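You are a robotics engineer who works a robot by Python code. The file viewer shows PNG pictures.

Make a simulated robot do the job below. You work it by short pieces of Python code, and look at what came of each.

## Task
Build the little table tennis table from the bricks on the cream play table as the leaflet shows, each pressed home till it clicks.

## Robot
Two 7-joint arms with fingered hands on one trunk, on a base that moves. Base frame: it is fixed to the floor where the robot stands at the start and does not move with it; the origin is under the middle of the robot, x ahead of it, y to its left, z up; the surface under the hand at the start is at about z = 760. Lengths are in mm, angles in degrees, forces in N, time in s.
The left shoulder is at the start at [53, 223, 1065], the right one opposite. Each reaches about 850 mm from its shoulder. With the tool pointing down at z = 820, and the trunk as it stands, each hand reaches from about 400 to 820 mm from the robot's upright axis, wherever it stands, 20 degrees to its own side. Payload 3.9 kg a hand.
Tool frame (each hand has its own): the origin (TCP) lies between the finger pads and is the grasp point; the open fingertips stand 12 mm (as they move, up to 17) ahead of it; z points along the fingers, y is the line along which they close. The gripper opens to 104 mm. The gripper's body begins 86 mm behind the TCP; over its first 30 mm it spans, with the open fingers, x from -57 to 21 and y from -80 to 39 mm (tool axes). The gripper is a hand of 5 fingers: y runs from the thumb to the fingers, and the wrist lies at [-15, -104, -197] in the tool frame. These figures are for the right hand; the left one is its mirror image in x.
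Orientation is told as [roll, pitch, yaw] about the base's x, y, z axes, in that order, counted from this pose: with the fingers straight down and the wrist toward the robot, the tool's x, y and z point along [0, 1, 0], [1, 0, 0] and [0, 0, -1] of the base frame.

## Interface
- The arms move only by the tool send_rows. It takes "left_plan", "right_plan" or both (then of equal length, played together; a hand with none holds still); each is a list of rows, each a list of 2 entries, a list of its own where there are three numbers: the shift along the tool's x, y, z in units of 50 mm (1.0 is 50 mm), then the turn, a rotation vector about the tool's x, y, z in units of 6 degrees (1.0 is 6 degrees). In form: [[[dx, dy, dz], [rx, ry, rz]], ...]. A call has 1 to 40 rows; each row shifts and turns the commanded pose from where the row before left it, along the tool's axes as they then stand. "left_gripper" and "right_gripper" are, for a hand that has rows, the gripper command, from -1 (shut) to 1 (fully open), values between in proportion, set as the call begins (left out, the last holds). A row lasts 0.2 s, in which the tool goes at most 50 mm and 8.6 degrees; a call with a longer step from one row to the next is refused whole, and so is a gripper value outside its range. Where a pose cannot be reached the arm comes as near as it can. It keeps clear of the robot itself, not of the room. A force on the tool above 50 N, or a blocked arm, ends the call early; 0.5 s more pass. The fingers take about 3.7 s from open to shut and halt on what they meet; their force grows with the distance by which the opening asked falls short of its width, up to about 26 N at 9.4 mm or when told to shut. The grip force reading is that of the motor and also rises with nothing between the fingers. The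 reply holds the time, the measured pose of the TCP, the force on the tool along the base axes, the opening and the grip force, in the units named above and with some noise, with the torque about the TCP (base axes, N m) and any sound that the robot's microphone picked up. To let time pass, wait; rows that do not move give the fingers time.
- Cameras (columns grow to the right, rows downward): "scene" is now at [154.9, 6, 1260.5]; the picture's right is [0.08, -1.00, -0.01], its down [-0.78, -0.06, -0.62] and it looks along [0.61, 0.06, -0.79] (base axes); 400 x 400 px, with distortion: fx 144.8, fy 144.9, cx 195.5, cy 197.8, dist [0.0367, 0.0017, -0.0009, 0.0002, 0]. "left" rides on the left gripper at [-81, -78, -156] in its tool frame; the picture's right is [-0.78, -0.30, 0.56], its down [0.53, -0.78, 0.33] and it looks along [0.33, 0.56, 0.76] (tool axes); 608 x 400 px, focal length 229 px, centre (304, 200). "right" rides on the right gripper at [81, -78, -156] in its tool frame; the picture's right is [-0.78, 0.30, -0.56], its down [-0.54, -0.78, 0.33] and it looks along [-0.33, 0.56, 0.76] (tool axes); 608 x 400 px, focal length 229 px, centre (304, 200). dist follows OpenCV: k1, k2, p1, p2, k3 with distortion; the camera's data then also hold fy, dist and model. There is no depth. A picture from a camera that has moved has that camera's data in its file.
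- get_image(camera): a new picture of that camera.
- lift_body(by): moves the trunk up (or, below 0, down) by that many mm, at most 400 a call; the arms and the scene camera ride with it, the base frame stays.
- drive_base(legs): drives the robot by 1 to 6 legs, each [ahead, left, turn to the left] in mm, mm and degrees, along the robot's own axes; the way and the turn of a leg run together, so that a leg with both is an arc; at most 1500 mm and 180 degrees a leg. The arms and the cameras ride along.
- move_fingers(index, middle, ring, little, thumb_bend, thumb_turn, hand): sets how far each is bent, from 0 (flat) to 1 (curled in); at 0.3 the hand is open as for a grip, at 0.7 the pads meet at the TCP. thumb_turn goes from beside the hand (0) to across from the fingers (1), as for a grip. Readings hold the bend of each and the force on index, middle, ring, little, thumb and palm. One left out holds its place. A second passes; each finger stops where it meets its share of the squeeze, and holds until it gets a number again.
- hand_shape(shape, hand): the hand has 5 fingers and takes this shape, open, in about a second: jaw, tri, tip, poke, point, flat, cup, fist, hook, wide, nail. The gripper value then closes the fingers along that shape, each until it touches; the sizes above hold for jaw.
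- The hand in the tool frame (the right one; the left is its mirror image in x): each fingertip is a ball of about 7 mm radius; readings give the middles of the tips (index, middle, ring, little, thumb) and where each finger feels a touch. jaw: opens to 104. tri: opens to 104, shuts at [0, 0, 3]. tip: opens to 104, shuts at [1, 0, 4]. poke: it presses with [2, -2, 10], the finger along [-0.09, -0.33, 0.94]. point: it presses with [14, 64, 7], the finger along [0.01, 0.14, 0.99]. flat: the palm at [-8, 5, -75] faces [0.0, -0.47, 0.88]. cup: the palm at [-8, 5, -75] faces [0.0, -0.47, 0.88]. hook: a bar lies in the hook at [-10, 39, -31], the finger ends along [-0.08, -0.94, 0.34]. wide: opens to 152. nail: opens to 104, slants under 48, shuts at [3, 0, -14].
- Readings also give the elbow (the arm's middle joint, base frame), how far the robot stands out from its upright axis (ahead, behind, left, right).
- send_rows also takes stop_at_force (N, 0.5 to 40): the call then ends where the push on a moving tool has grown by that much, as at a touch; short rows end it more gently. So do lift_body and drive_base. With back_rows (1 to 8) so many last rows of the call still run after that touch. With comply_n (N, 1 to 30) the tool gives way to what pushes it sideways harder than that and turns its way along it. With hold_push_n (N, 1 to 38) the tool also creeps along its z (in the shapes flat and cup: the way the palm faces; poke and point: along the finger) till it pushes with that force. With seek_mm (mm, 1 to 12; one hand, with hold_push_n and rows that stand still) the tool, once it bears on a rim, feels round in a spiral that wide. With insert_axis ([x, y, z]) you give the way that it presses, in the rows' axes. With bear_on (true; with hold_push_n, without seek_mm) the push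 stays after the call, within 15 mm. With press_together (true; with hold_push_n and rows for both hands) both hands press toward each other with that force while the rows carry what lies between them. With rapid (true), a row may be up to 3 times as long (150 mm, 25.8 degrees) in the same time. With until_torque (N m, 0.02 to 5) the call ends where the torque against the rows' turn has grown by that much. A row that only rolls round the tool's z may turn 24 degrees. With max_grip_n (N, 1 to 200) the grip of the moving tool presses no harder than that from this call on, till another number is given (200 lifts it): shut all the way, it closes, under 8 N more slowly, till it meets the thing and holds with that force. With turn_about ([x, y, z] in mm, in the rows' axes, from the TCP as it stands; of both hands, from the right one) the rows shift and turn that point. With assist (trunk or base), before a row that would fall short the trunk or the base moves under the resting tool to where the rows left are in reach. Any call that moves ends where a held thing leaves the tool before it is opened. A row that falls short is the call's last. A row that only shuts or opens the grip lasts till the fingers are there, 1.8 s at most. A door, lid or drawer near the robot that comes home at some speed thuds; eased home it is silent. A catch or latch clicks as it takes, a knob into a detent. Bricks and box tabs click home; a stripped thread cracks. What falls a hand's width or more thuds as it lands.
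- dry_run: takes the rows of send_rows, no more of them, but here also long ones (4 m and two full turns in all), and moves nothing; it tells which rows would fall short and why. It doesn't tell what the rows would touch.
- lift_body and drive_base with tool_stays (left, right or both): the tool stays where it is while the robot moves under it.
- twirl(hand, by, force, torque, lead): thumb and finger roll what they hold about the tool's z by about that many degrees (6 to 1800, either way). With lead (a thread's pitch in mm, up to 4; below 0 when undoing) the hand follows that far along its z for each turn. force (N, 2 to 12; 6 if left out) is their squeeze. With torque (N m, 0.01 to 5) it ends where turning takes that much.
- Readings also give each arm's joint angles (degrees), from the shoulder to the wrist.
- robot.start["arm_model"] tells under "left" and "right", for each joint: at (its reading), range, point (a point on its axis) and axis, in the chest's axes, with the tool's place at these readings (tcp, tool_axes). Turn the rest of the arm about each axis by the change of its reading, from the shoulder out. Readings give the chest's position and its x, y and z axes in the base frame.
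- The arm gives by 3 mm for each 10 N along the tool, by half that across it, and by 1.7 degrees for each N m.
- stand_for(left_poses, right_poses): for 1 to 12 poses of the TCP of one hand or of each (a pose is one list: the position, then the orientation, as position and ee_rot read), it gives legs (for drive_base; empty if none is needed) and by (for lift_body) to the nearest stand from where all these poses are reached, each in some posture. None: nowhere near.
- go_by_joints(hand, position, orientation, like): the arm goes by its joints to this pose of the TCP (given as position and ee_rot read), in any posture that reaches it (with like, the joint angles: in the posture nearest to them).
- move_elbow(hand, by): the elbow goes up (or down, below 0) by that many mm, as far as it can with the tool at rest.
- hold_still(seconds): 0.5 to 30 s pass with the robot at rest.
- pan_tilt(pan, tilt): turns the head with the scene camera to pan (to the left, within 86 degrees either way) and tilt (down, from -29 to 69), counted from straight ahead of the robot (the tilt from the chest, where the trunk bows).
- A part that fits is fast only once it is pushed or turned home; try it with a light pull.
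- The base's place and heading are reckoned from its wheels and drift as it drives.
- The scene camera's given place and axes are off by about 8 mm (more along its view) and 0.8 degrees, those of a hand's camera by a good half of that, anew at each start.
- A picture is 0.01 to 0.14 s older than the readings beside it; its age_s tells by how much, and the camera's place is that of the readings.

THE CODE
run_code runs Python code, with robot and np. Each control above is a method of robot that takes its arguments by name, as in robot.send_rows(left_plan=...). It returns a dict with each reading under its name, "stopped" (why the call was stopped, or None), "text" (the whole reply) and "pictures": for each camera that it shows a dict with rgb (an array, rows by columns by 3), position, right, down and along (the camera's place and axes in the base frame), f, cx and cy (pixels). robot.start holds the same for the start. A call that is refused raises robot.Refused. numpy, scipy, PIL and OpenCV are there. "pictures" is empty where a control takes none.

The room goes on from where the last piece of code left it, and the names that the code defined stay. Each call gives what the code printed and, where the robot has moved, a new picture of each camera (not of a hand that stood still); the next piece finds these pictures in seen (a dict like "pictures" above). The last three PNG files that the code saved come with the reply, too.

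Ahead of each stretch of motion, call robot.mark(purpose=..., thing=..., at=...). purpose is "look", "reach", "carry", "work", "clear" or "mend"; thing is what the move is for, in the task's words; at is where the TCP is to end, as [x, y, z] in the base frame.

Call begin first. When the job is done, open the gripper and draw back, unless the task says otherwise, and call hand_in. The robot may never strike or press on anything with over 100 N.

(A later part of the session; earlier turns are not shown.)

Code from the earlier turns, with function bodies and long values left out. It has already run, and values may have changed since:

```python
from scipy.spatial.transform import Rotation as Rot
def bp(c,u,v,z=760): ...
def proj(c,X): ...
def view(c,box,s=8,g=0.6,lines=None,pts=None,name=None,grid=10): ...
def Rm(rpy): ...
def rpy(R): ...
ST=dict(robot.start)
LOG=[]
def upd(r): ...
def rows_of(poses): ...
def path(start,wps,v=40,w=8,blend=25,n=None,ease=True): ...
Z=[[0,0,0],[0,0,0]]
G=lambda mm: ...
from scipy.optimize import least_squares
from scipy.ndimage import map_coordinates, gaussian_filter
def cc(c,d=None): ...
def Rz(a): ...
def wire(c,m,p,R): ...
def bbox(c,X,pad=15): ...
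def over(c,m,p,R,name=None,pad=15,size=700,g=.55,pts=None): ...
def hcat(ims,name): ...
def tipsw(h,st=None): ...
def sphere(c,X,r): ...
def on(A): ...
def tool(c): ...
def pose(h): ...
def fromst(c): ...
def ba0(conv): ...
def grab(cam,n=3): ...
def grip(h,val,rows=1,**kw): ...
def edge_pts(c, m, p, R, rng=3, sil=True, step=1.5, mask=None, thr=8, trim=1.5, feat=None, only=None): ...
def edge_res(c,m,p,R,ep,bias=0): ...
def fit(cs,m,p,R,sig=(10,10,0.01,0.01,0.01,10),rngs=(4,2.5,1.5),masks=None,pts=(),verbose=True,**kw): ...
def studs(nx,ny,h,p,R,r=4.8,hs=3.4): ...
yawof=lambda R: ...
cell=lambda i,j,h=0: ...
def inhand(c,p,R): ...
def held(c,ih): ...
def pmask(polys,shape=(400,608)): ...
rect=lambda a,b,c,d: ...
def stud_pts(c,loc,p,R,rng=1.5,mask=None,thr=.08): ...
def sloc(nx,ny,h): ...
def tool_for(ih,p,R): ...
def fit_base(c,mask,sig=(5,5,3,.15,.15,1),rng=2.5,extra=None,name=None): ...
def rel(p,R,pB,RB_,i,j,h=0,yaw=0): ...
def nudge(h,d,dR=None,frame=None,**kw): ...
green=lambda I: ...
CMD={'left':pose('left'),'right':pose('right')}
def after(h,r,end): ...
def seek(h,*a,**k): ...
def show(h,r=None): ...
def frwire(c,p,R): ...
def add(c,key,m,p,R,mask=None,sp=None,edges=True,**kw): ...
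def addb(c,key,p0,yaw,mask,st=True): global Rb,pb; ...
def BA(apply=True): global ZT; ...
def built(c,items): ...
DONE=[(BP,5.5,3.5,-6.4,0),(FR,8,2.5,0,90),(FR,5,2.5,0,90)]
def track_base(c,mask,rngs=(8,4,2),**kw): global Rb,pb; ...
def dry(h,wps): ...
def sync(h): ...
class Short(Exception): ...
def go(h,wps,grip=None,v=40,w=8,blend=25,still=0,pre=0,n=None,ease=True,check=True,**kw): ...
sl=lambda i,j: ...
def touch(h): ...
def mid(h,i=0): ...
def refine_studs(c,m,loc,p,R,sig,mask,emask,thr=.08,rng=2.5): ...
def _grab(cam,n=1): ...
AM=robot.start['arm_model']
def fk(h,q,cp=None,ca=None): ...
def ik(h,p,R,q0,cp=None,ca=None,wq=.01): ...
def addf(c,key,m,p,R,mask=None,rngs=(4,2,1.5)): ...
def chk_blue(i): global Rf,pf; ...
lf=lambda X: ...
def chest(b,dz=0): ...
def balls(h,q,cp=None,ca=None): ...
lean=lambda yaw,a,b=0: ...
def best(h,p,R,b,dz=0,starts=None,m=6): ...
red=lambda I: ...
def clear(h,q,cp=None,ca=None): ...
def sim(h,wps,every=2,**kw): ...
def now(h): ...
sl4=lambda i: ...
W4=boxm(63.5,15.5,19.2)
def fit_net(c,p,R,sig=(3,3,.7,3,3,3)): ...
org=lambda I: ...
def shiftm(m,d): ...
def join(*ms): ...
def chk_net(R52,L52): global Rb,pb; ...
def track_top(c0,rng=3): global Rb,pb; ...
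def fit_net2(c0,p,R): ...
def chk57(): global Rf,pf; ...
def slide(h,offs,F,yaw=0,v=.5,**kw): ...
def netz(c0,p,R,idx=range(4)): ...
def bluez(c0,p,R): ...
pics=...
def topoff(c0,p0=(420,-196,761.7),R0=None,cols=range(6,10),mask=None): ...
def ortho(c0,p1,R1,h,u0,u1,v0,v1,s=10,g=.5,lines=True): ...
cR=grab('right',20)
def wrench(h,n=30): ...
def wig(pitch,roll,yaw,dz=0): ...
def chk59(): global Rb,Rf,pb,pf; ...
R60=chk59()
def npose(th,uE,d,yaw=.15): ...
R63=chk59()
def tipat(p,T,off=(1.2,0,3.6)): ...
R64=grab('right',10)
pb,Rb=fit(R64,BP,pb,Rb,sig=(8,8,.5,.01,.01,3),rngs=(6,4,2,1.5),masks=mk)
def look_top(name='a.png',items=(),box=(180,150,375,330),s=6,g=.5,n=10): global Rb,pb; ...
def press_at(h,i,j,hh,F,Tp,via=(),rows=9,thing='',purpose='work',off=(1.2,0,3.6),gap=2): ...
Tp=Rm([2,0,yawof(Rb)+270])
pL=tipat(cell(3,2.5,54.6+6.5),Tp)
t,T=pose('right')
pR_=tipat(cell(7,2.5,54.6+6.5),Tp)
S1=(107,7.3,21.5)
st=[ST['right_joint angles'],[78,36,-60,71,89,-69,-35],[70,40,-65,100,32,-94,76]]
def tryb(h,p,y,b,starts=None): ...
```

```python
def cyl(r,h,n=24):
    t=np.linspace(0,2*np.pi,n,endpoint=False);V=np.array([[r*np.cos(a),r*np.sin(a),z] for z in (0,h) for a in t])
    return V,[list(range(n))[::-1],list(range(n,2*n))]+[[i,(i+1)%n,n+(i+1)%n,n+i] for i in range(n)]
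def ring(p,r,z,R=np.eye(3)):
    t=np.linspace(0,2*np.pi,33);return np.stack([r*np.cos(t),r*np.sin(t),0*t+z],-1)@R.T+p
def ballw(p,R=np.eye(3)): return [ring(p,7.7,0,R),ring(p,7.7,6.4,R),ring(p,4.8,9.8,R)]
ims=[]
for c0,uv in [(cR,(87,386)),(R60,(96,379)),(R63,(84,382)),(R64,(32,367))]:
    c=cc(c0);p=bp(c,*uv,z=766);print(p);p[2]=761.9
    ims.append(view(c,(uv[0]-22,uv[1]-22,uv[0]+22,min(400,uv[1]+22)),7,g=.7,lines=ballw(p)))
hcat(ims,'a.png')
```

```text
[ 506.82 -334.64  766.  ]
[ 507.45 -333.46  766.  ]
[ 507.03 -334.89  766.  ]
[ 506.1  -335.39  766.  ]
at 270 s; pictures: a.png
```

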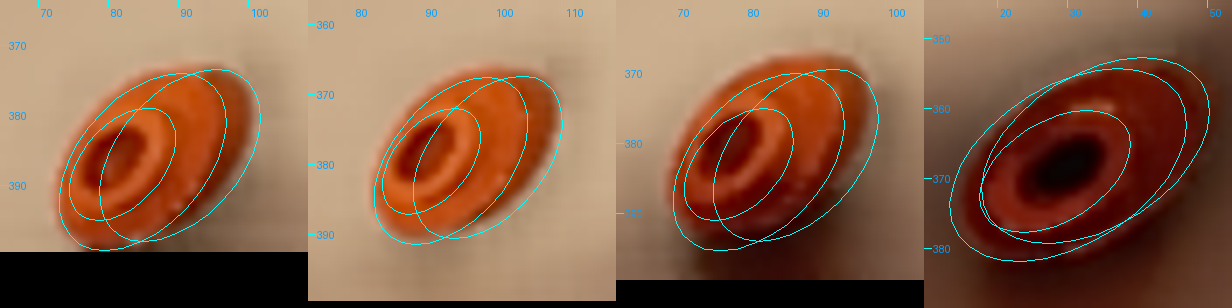

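```python
for l in LOG:
    if 105<l['time_s']<137: print(l['time_s'],l['left_shape'],l['left_position'],l['left_ee_rot'],l['left_ft_force'],l['left_finger_gap'],l['left_finger forces'][0],l['left_finger forces'][4],l['left_fingertips'][0],l['left_fingertips'][4],[x for x in (l.get('left_touch') or []) if x])
print([p for p in sorted(pics) if 105<p[0]<137])
```

```text
106.7 nail [403.0, -194.2, 802.4] [-4.6, 2.1, -18.7] [0.7, -0.4, 0.7] 26.5 6.4 6.5 [-2.0, 19.5, -14.0] [-1.9, -21.7, -15.0] [[1.2, 15.6, -10.2], [0.4, -17.2, -9.1]]
123.5 nail [402.5, -194.6, 801.7] [-4.9, 2.0, -18.8] [-2.9, 0.3, 7.7] 25.3 15.8 18.8 [-2.5, 18.4, -14.0] [-2.8, -23.0, -14.2] [[0.0, 14.0, -9.4], [-0.3, -17.8, -7.5]]
125.2 nail [403.8, -194.6, 790.7] [-4.9, 1.6, -18.9] [-2.6, 0.1, 16.1] 23.5 12.2 23.4 [-3.9, 18.2, -12.5] [-3.4, -21.4, -14.7] [[-4.1, 15.5, -15.2], [11.7, 10.3, -27.6], [-2.7, -18.3, -16.3]]
128.0 nail [404.1, -194.2, 794.3] [-3.9, 2.0, -19.1] [-2.3, -0.4, 7.6] 44.2 0.1 1.1 [-1.2, 30.1, -14.3] [-1.6, -30.7, -15.4] [[10.3, 11.9, -22.7], [4.1, -30.4, -9.8]]
129.7 nail [410.4, -182.7, 838.4] [-1.0, 0.1, -16.2] [-0.4, -0.6, 0.7] 44.4 0.0 0.0 [-1.1, 30.0, -14.5] [-1.7, -29.6, -14.8] []
132.8 nail [411.3, -180.2, 808.7] [0.1, 0.1, -16.2] [-0.4, -0.5, -0.3] 0.0 0.0 0.0 [-5.3, 0.2, -15.9] [-3.2, -12.7, -16.5] []
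134.5 nail [409.3, -181.6, 804.8] [-0.4, -0.5, -16.7] [-4.0, 4.2, 34.2] 0.0 0.0 62.2 [-4.4, 1.2, -16.8] [-2.2, -9.9, -17.7] [[-2.8, -6.1, -11.3]]
[(106.7, 'L29', 'left'), (123.5, 'L30', 'left'), (125.2, 'L31', 'left'), (128.0, 'L32', 'left'), (129.7, 'L33', 'left'), (129.7, 'R33', 'right'), (129.7, 'S33', 'scene'), (134.5, 'L34', 'left')]
at 270 s; pictures: none, as the robot has not moved
```

```python
pBall=np.array([506.7,-334.3,761.9])
t,T=pose('right');TB=Rm([5,0,164])
NO=np.array([3.2,-1,-6.])   # middle between the nail ends, tool frame
hov=tipat([pBall[0],pBall[1],760.3+18],TB,NO)
robot.mark(purpose='reach',thing='orange ball',at=[float(x) for x in hov-[0,0,18]])
go('right',[(t+[0,0,12],T),(t+[30,-35,32],TB)],blend=8)
r=upd(robot.hand_shape(shape='nail',hand='right'));show('right',r)
go('right',[(hov+[-8,8,50],TB),(hov,TB)],grip=G(28),n=11,max_grip_n=7)
print(ST['right_fingertips'])
R69=grab('right',8);view(R69,(230,170,370,310),7,g=.6,lines=None,name='a.png')
```

```text
t 270.8 | pos [424.4, -251.7, 863.9] rot [4.5, -0.6, 163.9] F [-0.1, -0.1, 0.0] T [0.02, 0.01, 0.02] gap 0.1 gf 3.2 ff [0.1, 0.0, 0.1, 0.1, 0.1, 0.1]
   err [-0.36  0.63  0.22]
t 272.1 | pos [424.4, -251.6, 863.6] rot [4.7, -0.7, 163.8] F [0.1, -0.2, 0.5] T [-0.02, -0.01, -0.03] gap 99.0 gf 0.1 ff [0.0, 0.0, 0.0, 0.1, 0.0, 0.1]
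t 275.3 | pos [505.4, -331.9, 771.6] rot [4.7, -0.7, 163.8] F [0.6, 0.2, -0.6] T [-0.01, 0.01, 0.01] gap 27.1 gf 0.2 ff [0.1, 0.1, 0.1, 0.0, 0.0, 0.0]
   err [-1.07 -0.44 -0.44]
[[1.8, 21.1, -12.5], [-8.8, -3.0, -46.9], [-25.3, -8.2, -54.5], [-37.4, -7.6, -61.4], [1.6, -21.7, -13.9]]
at 275 s; pictures: scene, right, a.png
```

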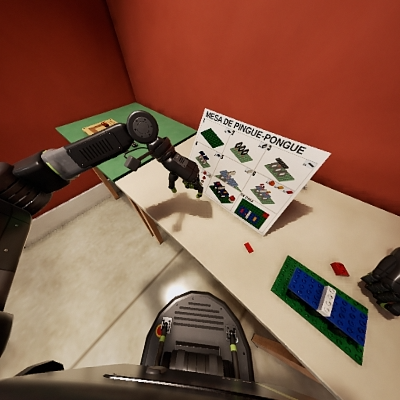

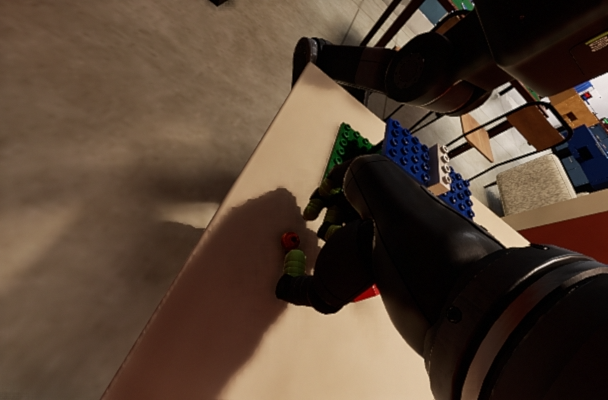

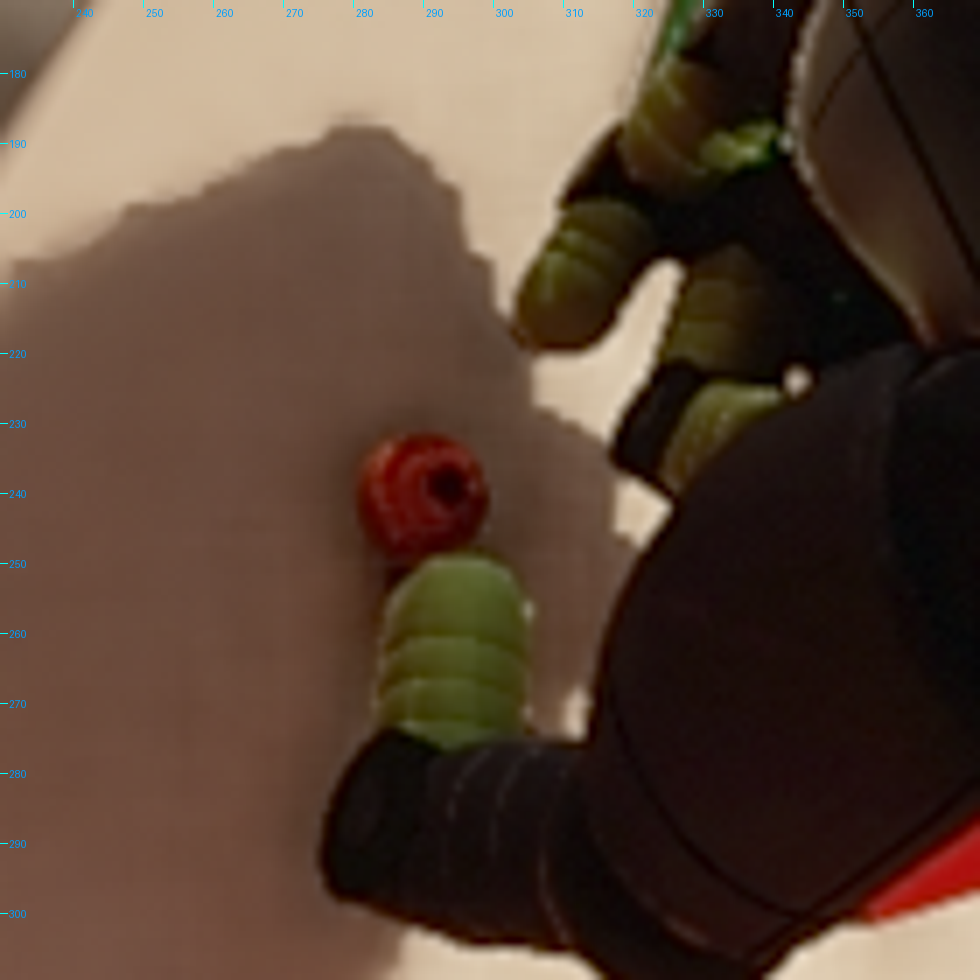

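```python
from scipy.optimize import minimize
from scipy.spatial import ConvexHull
def red(a): a=np.asarray(a,float)+6;return (a[...,0]-a[...,1])/(a[...,0]+a[...,1])
def fit_ball(c0,p,R=np.eye(3),zfree=False,skip=None,rng=3,feat=None):
    c=cc(c0);F=(feat or (lambda a:a[...,0]*.55-a[...,1]))(np.asarray(c['rgb'],float));p=np.array(p,float)
    def hull(p):
        U=proj(c,np.vstack(ballw(p,R)));H=ConvexHull(U);return U[H.vertices],H.equations
    for it in range(3):
        V,E=hull(p);ctr=V.mean(0);P=[]
        for a in np.radians(np.arange(0,360,8)):
            if skip and any(lo<=np.degrees(a)<=hi for lo,hi in skip): continue
            d=np.array([np.cos(a),np.sin(a)]);den=E[:,:2]@d;r0=np.min(-(E[den>0,:2]@ctr+E[den>0,2])/den[den>0])
            rs=r0+np.arange(-rng,rng,.1);X=ctr+rs[:,None]*d;v=map_coordinates(F,[X[:,1],X[:,0]],order=3);g=v[:-10]-v[10:];P.append(ctr+rs[5+np.argmax(g)]*d)
        P=np.array(P)
        def f(x):
            E=hull(p+[x[0],x[1],0])[1];return np.r_[(P@E[:,:2].T+E[:,2]).max(1)-x[2],x[2]]
        s=least_squares(f,[0,0,0],loss='soft_l1',f_scale=.3);p[:2]+=s.x[:2]
    print('ball',p,'bias',s.x[2],'med',np.median(abs(s.fun)));fit_ball.P=P;return p
c=cc(R69);p0=bp(c,289.5,241,765);p0[2]=761.9
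pBall=fit_ball(R69,p0,skip=[(55,100)])
t,T=tool(R69);tp=[t+T@np.array(ST['right_fingertips'][i]) for i in (0,4)]
print('ball in tool',T.T@(pBall-t))
view(c,(260,190,340,305),9,g=.6,lines=ballw(pBall)+[sphere(c,x,7.5) for x in tp],pts=list(fit_ball.P)+tp,name='a.png')
```

```text
ball [ 504.36 -335.44  761.9 ] bias -0.09779119079221892 med 0.16038548938418679
ball in tool [ 2.88 -0.11  9.97]
at 275 s; pictures: a.png
```

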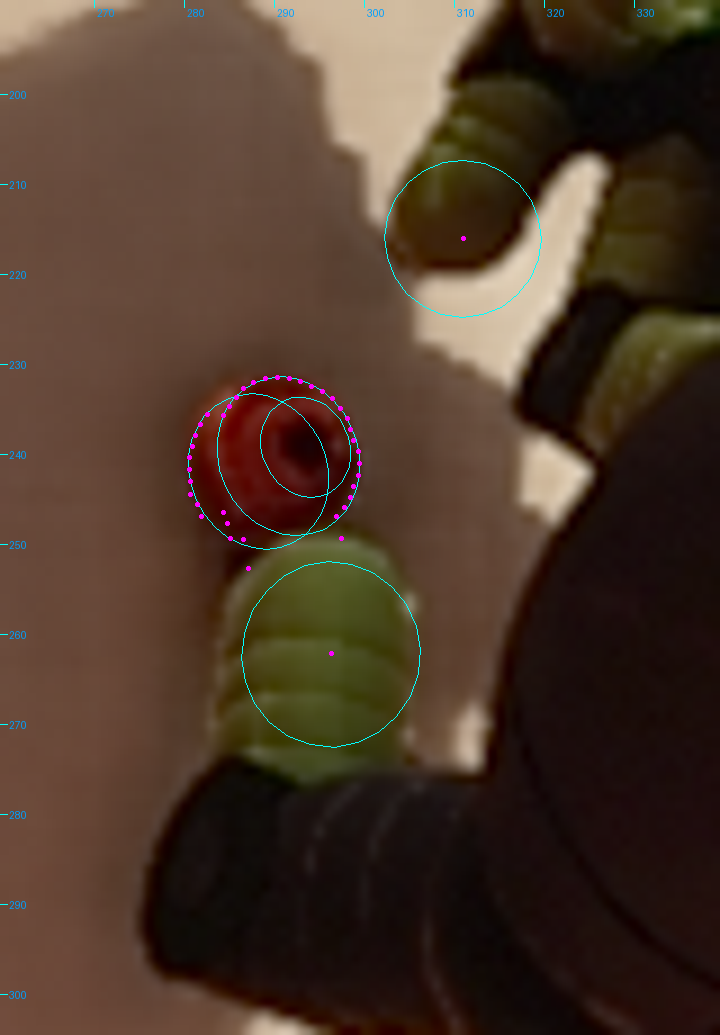

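```python
t,T=pose('right')
r=seek('right',4,0,9)
R70=grab('right',8);c=cc(R70)
t,T=tool(R70);tp=[t+T@np.array(ST['right_fingertips'][i]) for i in (0,4)]
print('ball in tool',T.T@(pBall-t),ST.get('right_touch'))
view(c,(260,190,340,305),9,g=.6,lines=ballw(pBall),pts=tp,name='a.png')
```

```text
t 277.6 | pos [506.1, -331.7, 759.0] rot [4.7, -0.7, 163.8] F [0.3, -0.2, 0.5] T [0.05, -0.04, 0.02] gap 27.1 gf 0.0 ff [0.0, 0.0, 0.0, 0.0, 0.0, 0.0]
   tips [[1.8, 21.1, -12.5], [-8.8, -3.0, -46.9], [1.6, -21.7, -13.9]]
ball in tool [ 4.3   0.66 -2.55] [None, None, None, None, [-0.2, -4.9, 8.3]]
at 278 s; pictures: scene, right, a.png
```

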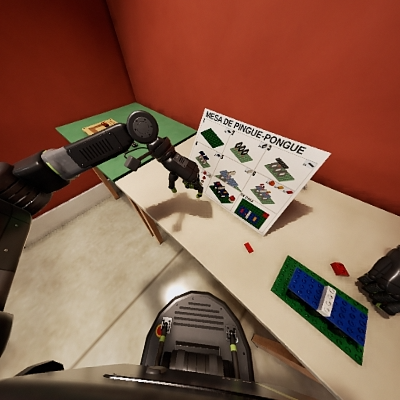

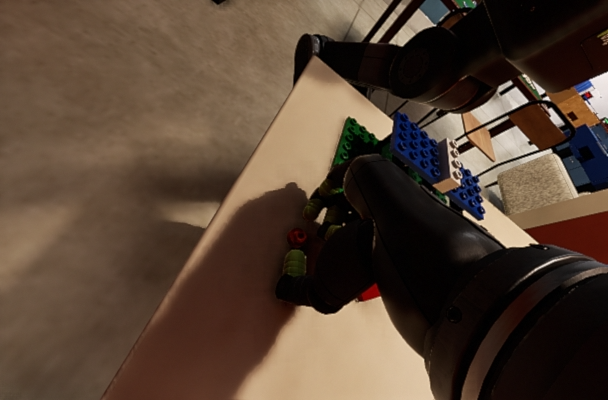

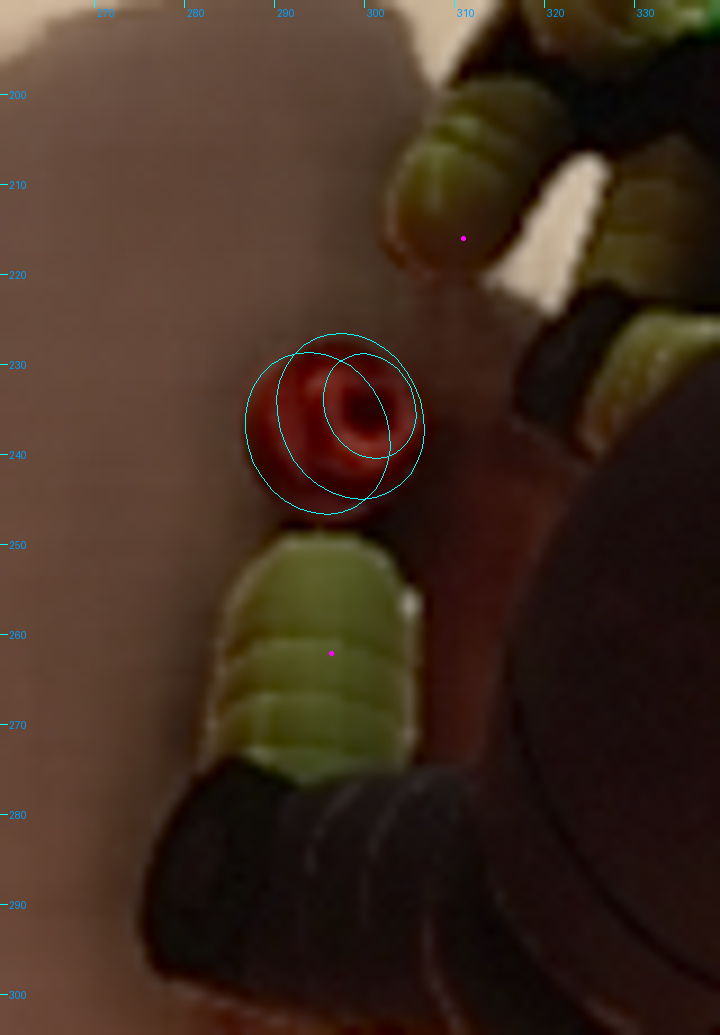

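```python
r=seek('right',4,0,6)
print(ST.get('right_touch'))
if r['right_ft_force'][2]>2:
    t,T=pose('right')
    r=grip('right',-1,rows=4,max_grip_n=6,hold_push_n=3,insert_axis=(T.T@[0,0,-1]).tolist());CMD['right']=pose('right')
R71=grab('right',8);c=cc(R71)
t,T=tool(R71);tp=[t+T@np.array(ST['right_fingertips'][i]) for i in (0,4)]
print('ball in tool',T.T@(pBall-t),ST.get('right_touch'))
view(c,(260,190,340,305),9,g=.5,lines=ballw(pBall),pts=tp,name='a.png')
```

```text
t 279.3 | pos [506.7, -330.5, 752.7] rot [4.7, -0.7, 163.8] F [0.4, -0.2, 2.4] T [0.01, 0.02, -0.01] gap 27.9 gf 0.0 ff [1.7, 0.1, 0.0, 0.1, 0.0, 0.0]
   tips [[1.4, 21.5, -13.5], [-8.8, -3.0, -46.9], [1.5, -21.7, -14.9]]
[[5.9, 16.7, -6.0], None, None, None, None]
t 281.6 | pos [506.2, -331.4, 754.0] rot [4.7, -0.7, 163.8] F [1.2, -0.4, 3.3] T [-0.01, -0.01, 0.03] gap 10.2 gf 5.7 ff [6.8, 0.0, 0.0, 0.1, 7.4, 0.1]
   tips [[4.2, 11.4, -14.0], [-9.0, -3.8, -56.9], [3.4, -12.9, -14.6]]
ball in tool [ 5.03  0.73 -7.5 ] [[3.9, 6.8, -11.1], None, None, None, [3.3, -9.7, -12.4]]
at 282 s; pictures: scene, right, a.png
```

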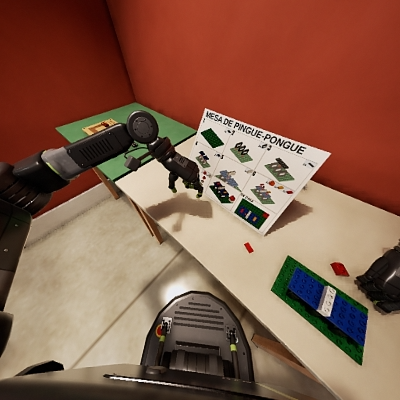

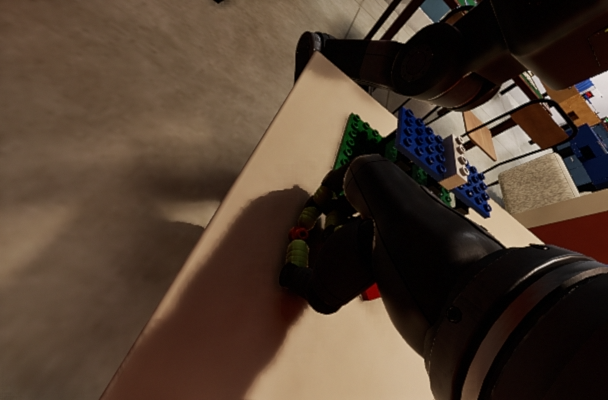

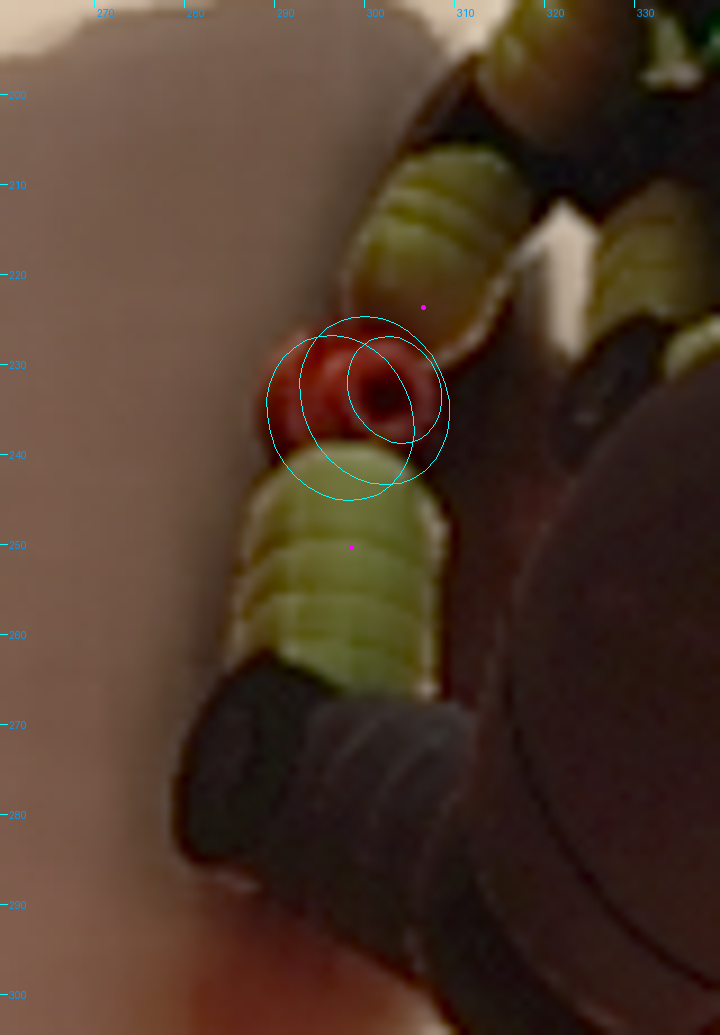

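```python
t,T=pose('right');pb=np.array([418.3,-199.2,761.9])
ihB=(np.array([5.6,-.3,-7.5]),T.T@Rb)
tgt=lambda h,du=0,dv=0:tool_for(ihB,cell(4,2,51.2+h)+Rb@[du,dv,0],Rb)
p1,T1=tgt(19,-1);print(p1,rpy(T1))
robot.mark(purpose='carry',thing='orange ball',at=[float(x) for x in tgt(3.4)[0]])
sync('right')
ps=path(CMD['right'],[(t+[0,0,16],T)],v=8,ease=False);ps+=path(ps[-1],[(t+[-15,15,98],T1),(p1+[0,0,22],T1),(p1,T1)],v=28,blend=35)[1:]
def runps(h,ps,grip=None,still=0,**kw):
    a={h+'_plan':rows_of(ps)+[Z]*still};d=robot.dry_run(**a)
    if 'every row is in reach' not in d['text']: raise Short(d['text'])
    if grip is not None: a[h+'_gripper']=grip
    r=upd(robot.send_rows(**a,**kw));show(h,r);CMD[h]=ps[-1];sync(h);print('   err',pose(h)[0]-CMD[h][0]);return r
for p,R in ps: print(Rb.T@(p-pb))
```

```text
[ 402.96 -163.77  830.57] [  4.7  -0.7 163.8]
[102.97 120.88 -10.22]
[103.14 120.71  -4.11]
[103.32 120.54   2.  ]
[103.5  120.38   8.11]
[101.76 117.29  21.81]
[ 98.61 111.67  46.71]
[ 94.41 105.15  69.88]
[85.17 94.27 84.58]
[70.49 78.69 90.16]
[52.56 60.29 90.29]
[34.6  41.87 90.37]
[16.64 23.45 90.46]
[-1.33  5.03 90.54]
[-17.35 -11.41  89.74]
[-29.95 -24.34  80.24]
[-29.97 -24.35  68.67]
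at 282 s; pictures: scene
```

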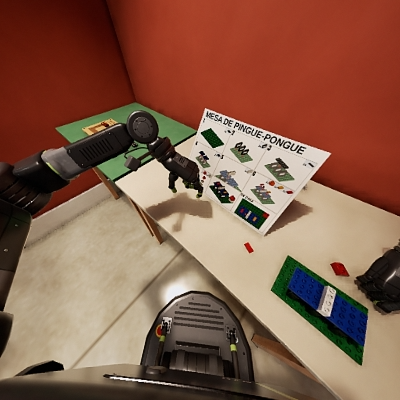

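```python
r=runps('right',ps)
print(ST['right_fingertips'],ST.get('right_touch'))
R72=look_top(items=DONE[-3:]);c=cc(R72)
pf,Rf=held(R72,ihB)
hcat([view(c,(270,205,330,265),10,g=.55,lines=ballw(pf,Rf)),view(c,(270,205,330,265),10,g=.55)],'b.png')
L72=grab('left',10);S72=grab('scene',10)
hcat([view(L72,(295,0,375,60),7,g=.6),view(S72,(290,275,350,335),8,g=.6)],'c.png')
rel(pf,Rf,pb,Rb,4,2,51.2)
```

```text
t 284.9 | pos [403.0, -164.3, 831.3] rot [4.8, -0.7, 163.8] F [-0.7, -0.4, 0.1] T [-0.03, -0.03, -0.01] gap 9.4 gf 6.2 ff [4.9, 0.0, 0.1, 0.1, 5.3, 0.1]
   err [0.91 0.11 1.49]
[[3.9, 11.2, -13.2], [-8.4, -1.8, -58.9], [-25.2, -4.8, -65.1], [-37.6, -5.4, -70.3], [3.4, -12.9, -14.6]] [[3.8, 5.9, -8.9], None, None, None, [3.3, -9.0, -9.2]]
fit [ 419.09 -198.8   761.96] [   0.      0.01 -105.97] sd [0.08 0.07 0.36 0.01 0.01 0.03] n 327 med 0.13 bias 0.15
rel (u,v,h) [ 0.21 -0.59 19.68] ang [-0.   -0.1   0.28]
at 285 s; pictures: scene, right, a.png, b.png, c.png
```

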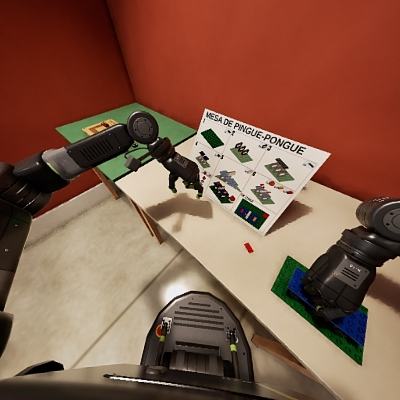

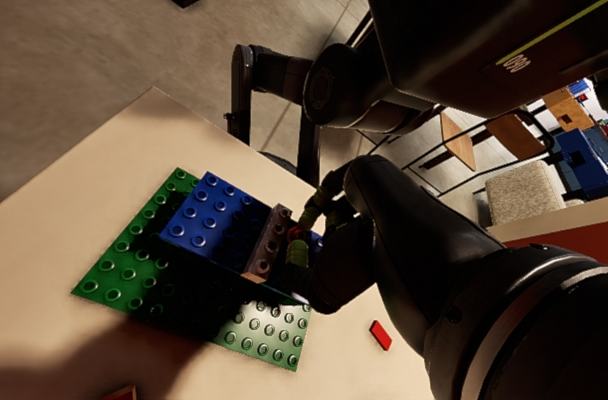

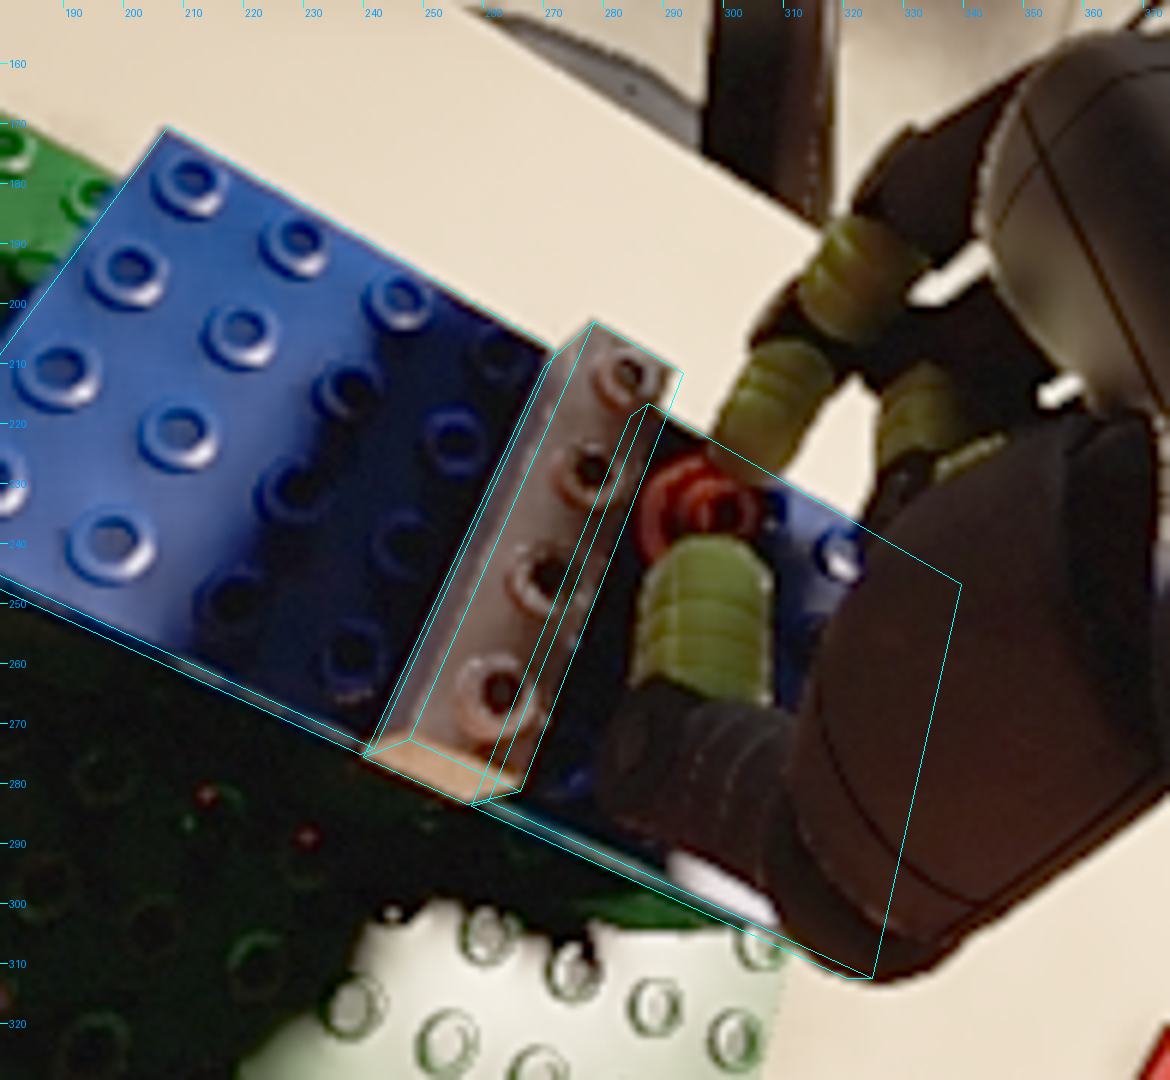

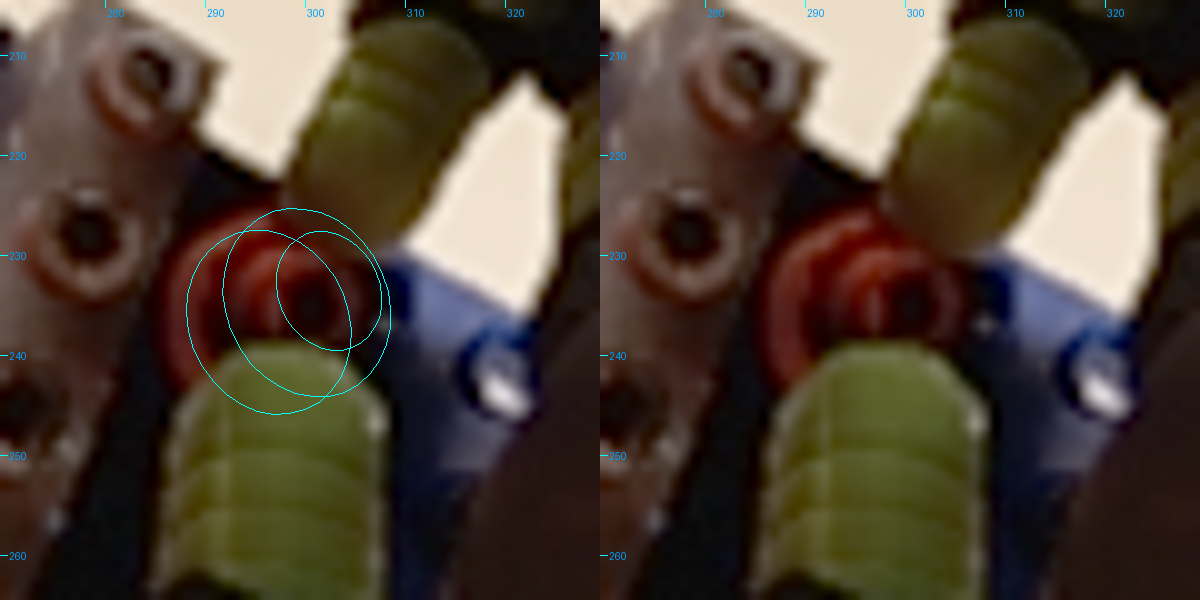

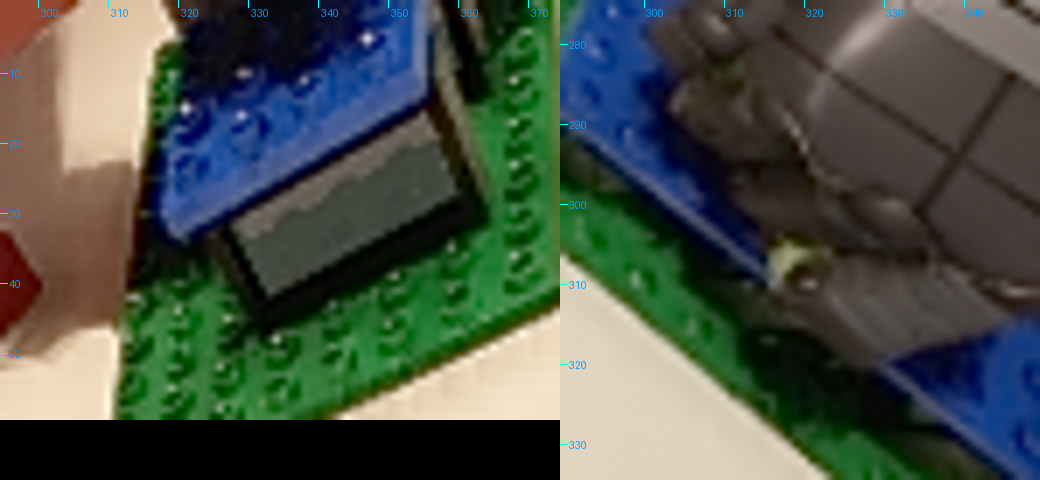

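```python
def fit_rings(c0,p,R,pts,sig=(3,3,.3,8,8)):
    c=cc(c0);sig=np.array(sig,float)
    pr=lambda x:(p+x[:3]*sig[:3],Rot.from_rotvec(np.radians(np.r_[x[3:5]*sig[3:],0])).as_matrix()@R)
    def f(x):
        q,Q=pr(x);o=[]
        for (r,z),P in pts:
            P=np.atleast_2d(P)
            if r==0: o+=list((proj(c,q+Q@[0,0,z])-P[0]));continue
            E=ConvexHull(proj(c,ring(q,r,z,Q))).equations;o+=list((P@E[:,:2].T+E[:,2]).max(1))
        return np.r_[np.array(o)/.4,x]
    s=least_squares(f,np.zeros(5));print('res',np.abs(s.fun[:-5]).mean()*.4);return pr(s.x)
R72=grab('right',24);c=cc(R72)
pf,Rf=held(R72,(np.array([5.6,-.3,-5]),ihB[1]))
pf,Rf=fit_rings(R72,pf,Rf,[((7.7,0),[(285.4,235),(286.2,231),(287,241),(288.5,243.3)]),((7.7,6.4),[(289,234),(290.3,229.5),(293,226.7),(296,225.2),(290,240)]),((0,9.8),(300.2,234.8))])
rel(pf,Rf,pb,Rb,4,2,51.2);print(inhand(R72,pf,Rf)[0])
hcat([view(c,(278,215,318,255),15,g=.55,lines=ballw(pf,Rf)),view(c,(278,215,318,255),15,g=.55)],'b.png')
ortho(R72,pb,Rb,57.6+17+9,-60,20,-70,50,8,.4).save('a.png')
```

```text
res 0.193555900010282
rel (u,v,h) [ 2.01 -1.14 17.22] ang [-7.6  -5.18  0.63]
[ 7.19  0.22 -4.89]
at 285 s; pictures: b.png, a.png
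```

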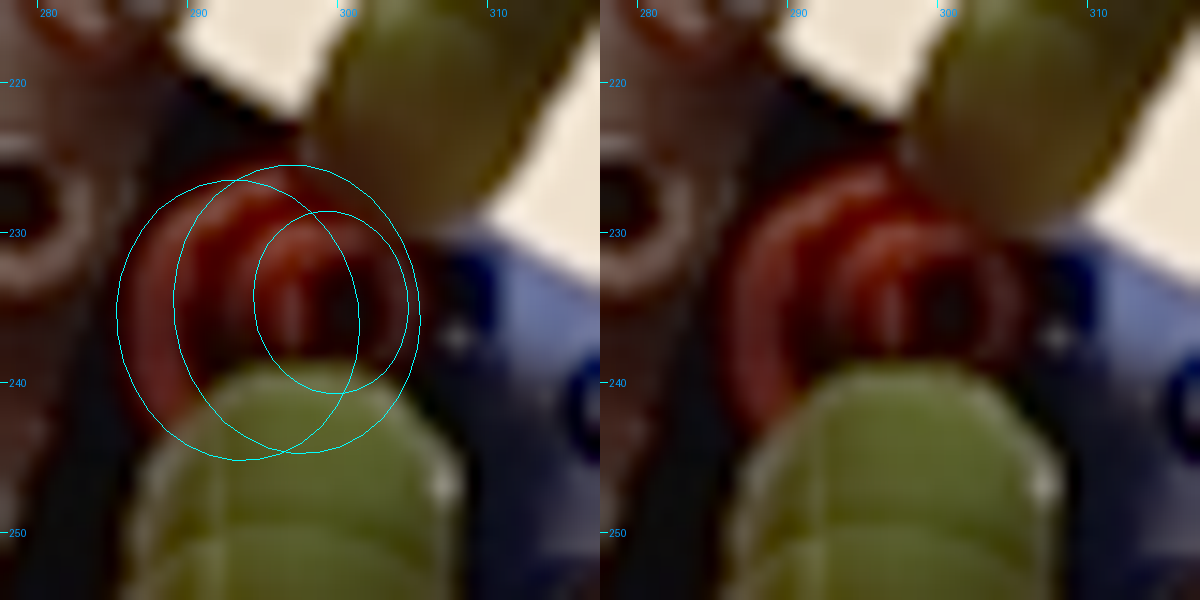

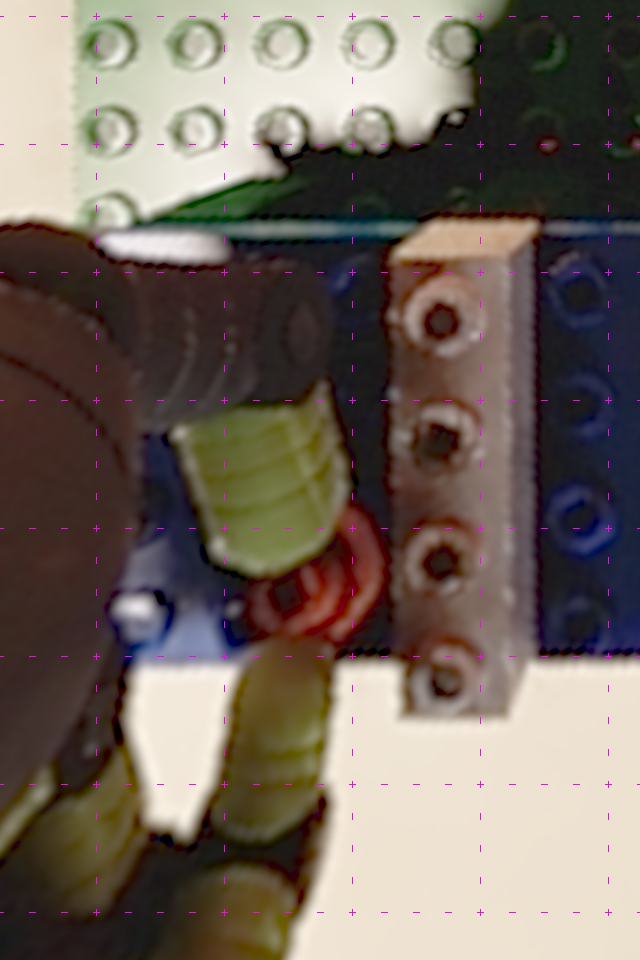

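```python
ihB=(np.array([6.8,-.2,-4.9]),ihB[1])
T1=pose('right')[1]
def tgt(h,du=0,dv=0): return (cell(4,2,51.2+h)+Rb@[du,dv,0]-T1@ihB[0],T1)
r=go('right',[tgt(15,-2.2),tgt(9,-1.8),tgt(5,-.2),tgt(2.5,-.2)],v=5,blend=2,ease=False,stop_at_force=1.5)
print(ST['right_fingertips'],ST.get('right_touch'))
R73=look_top(items=DONE[-3:],n=20);c=cc(R73)
pf,Rf=held(R73,ihB);rel(pf,Rf,pb,Rb,4,2,51.2)
hcat([view(c,(270,205,330,265),10,g=.5,lines=ballw(pf,Rf)),view(c,(270,205,330,265),10,g=.5,lines=ballw(cell(4,2,54.6))[2:])],'b.png')
ortho(R73,pb,Rb,57.6+3.4+9.8,-50,10,-60,30,11,.4).save('c.png')
```

```text
t 286.3 | pos [406.3, -162.7, 817.9] rot [4.7, -0.7, 163.8] F [0.0, 0.1, 0.8] T [0.01, 0.0, 0.0] gap 9.4 gf 5.6 ff [4.9, 0.1, 0.1, 0.1, 5.2, 0.1]
   err [2.1  0.04 1.29]
[[3.9, 11.2, -13.2], [-8.4, -1.8, -58.9], [-25.2, -4.8, -65.1], [-37.6, -5.4, -70.3], [3.4, -12.9, -14.6]] [[4.8, 5.5, -8.1], None, None, None, [3.0, -9.1, -8.6]]
fit [ 418.81 -199.57  761.94] [   0.      0.01 -105.93] sd [0.08 0.06 0.34 0.01 0.01 0.03] n 335 med 0.15 bias 0.08
rel (u,v,h) [-1.65  2.09  3.79] ang [-0.   -0.    0.24]
at 286 s; pictures: scene, right, a.png, b.png, c.png
```

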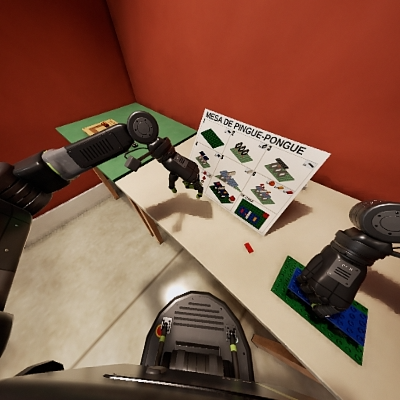

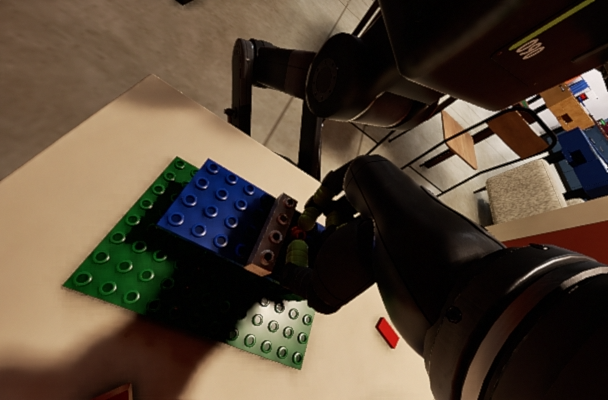

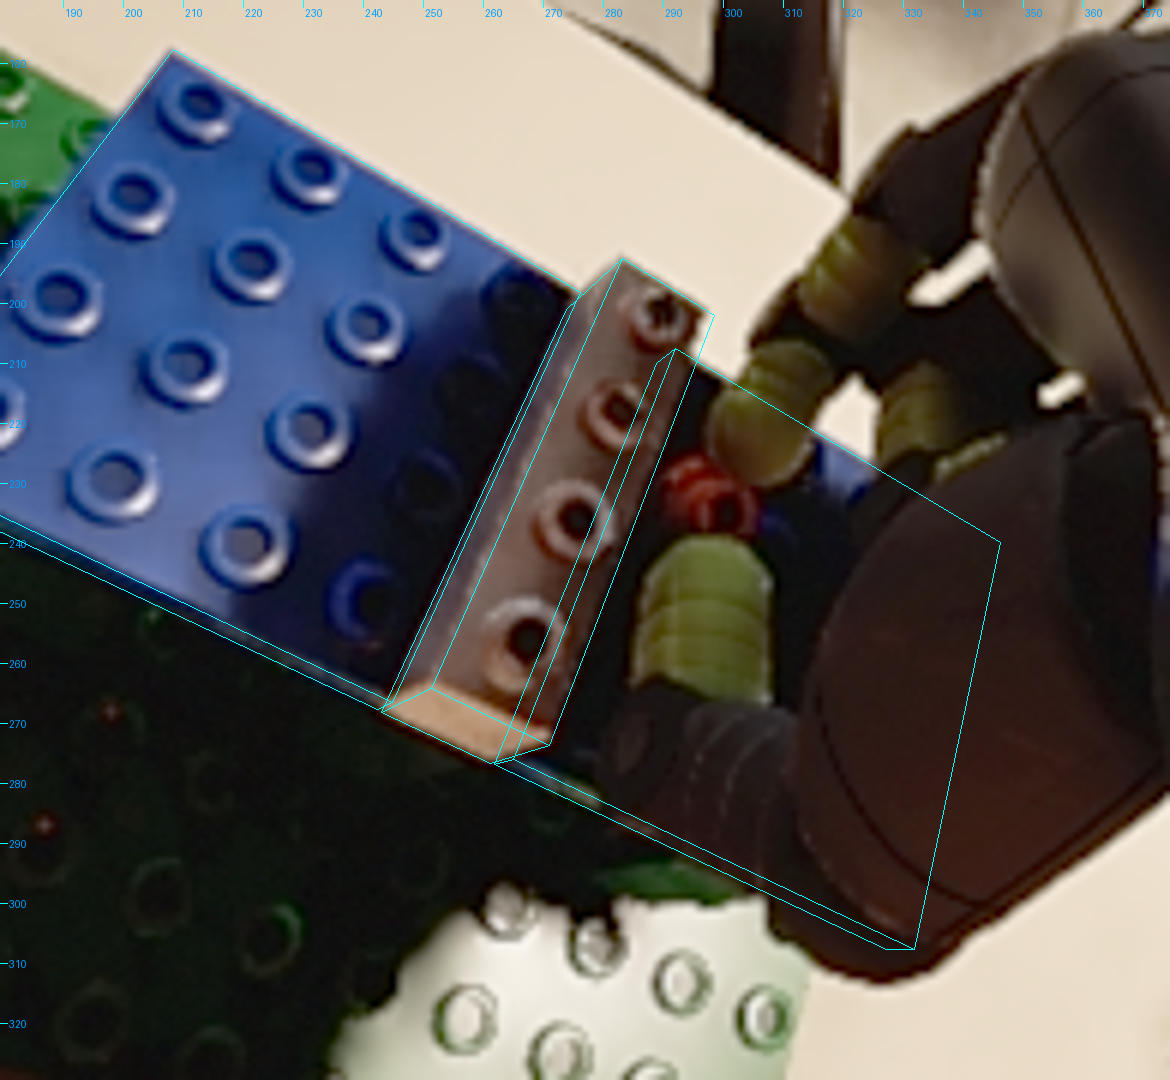

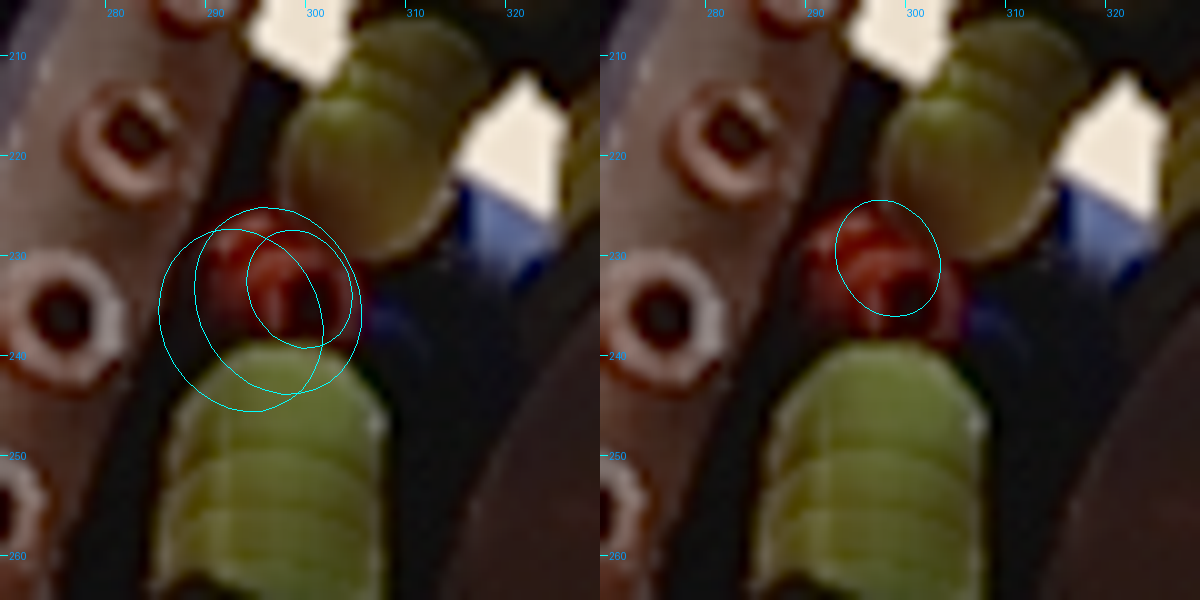

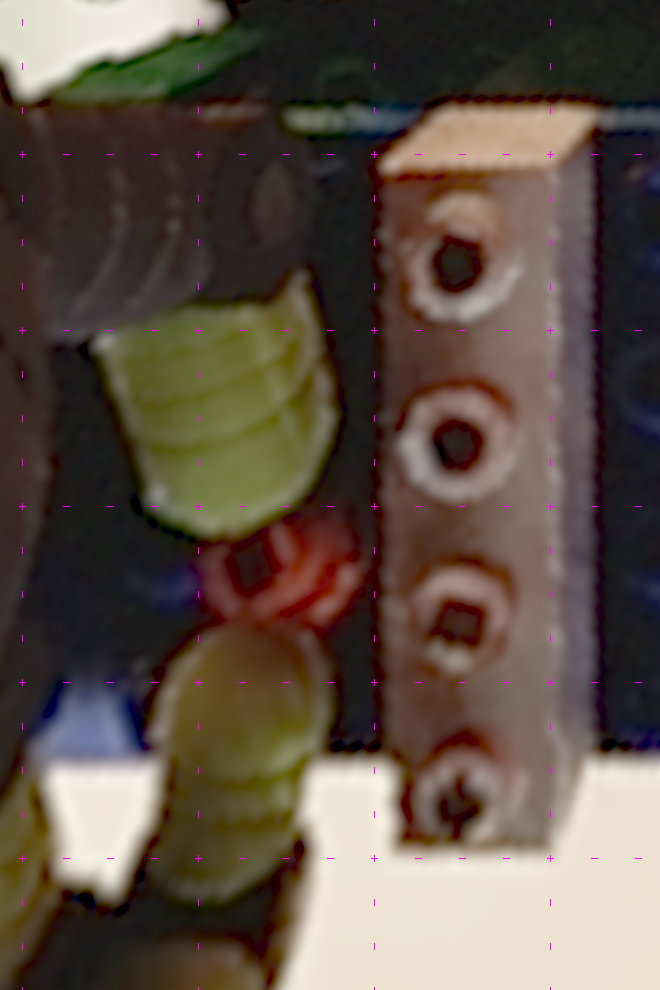

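```python
r=go('right',[tgt(4.2,.6,-.8),tgt(1.5,.6,-.8)],v=1.5,blend=.1,ease=False,stop_at_force=1.5)
def chk_ball():
    global pf,Rf
    print(ST['right_fingertips'],ST.get('right_touch'))
    c0=look_top(name=None,n=20);c=cc(c0)
    pf,Rf=held(c0,ihB);rel(pf,Rf,pb,Rb,4,2,51.2)
    hcat([view(c,(270,205,330,265),10,g=.5),view(c,(270,205,330,265),10,g=.5,lines=ballw(cell(4,2,54.6))[1:])],'b.png')
    ortho(c0,pb,Rb,57.6+3.4+9.8,-50,10,-60,30,11,.4).save('c.png');return c0
R74=chk_ball()
```

```text
t 287.4 | pos [401.7, -163.4, 818.6] rot [4.7, -0.7, 163.8] F [0.5, -0.6, 0.6] T [-0.01, 0.02, 0.01] gap 9.3 gf 6.4 ff [5.0, 0.0, 0.1, 0.1, 6.4, 0.0]
   err [-1.21  0.68  3.01]
[[3.9, 11.2, -13.2], [-8.4, -1.8, -58.9], [-25.2, -4.8, -65.1], [-37.6, -5.4, -70.3], [3.4, -12.9, -14.6]] [[4.0, 6.1, -7.9], None, None, None, [3.5, -8.9, -7.9]]
fit [ 417.61 -199.27  763.04] [   0.      0.01 -106.06] sd [0.08 0.06 0.34 0.01 0.01 0.03] n 339 med 0.12 bias 0.51
rel (u,v,h) [ 0.29 -0.96  3.39] ang [-0.   -0.    0.37]
at 287 s; pictures: scene, right, b.png, c.png
```

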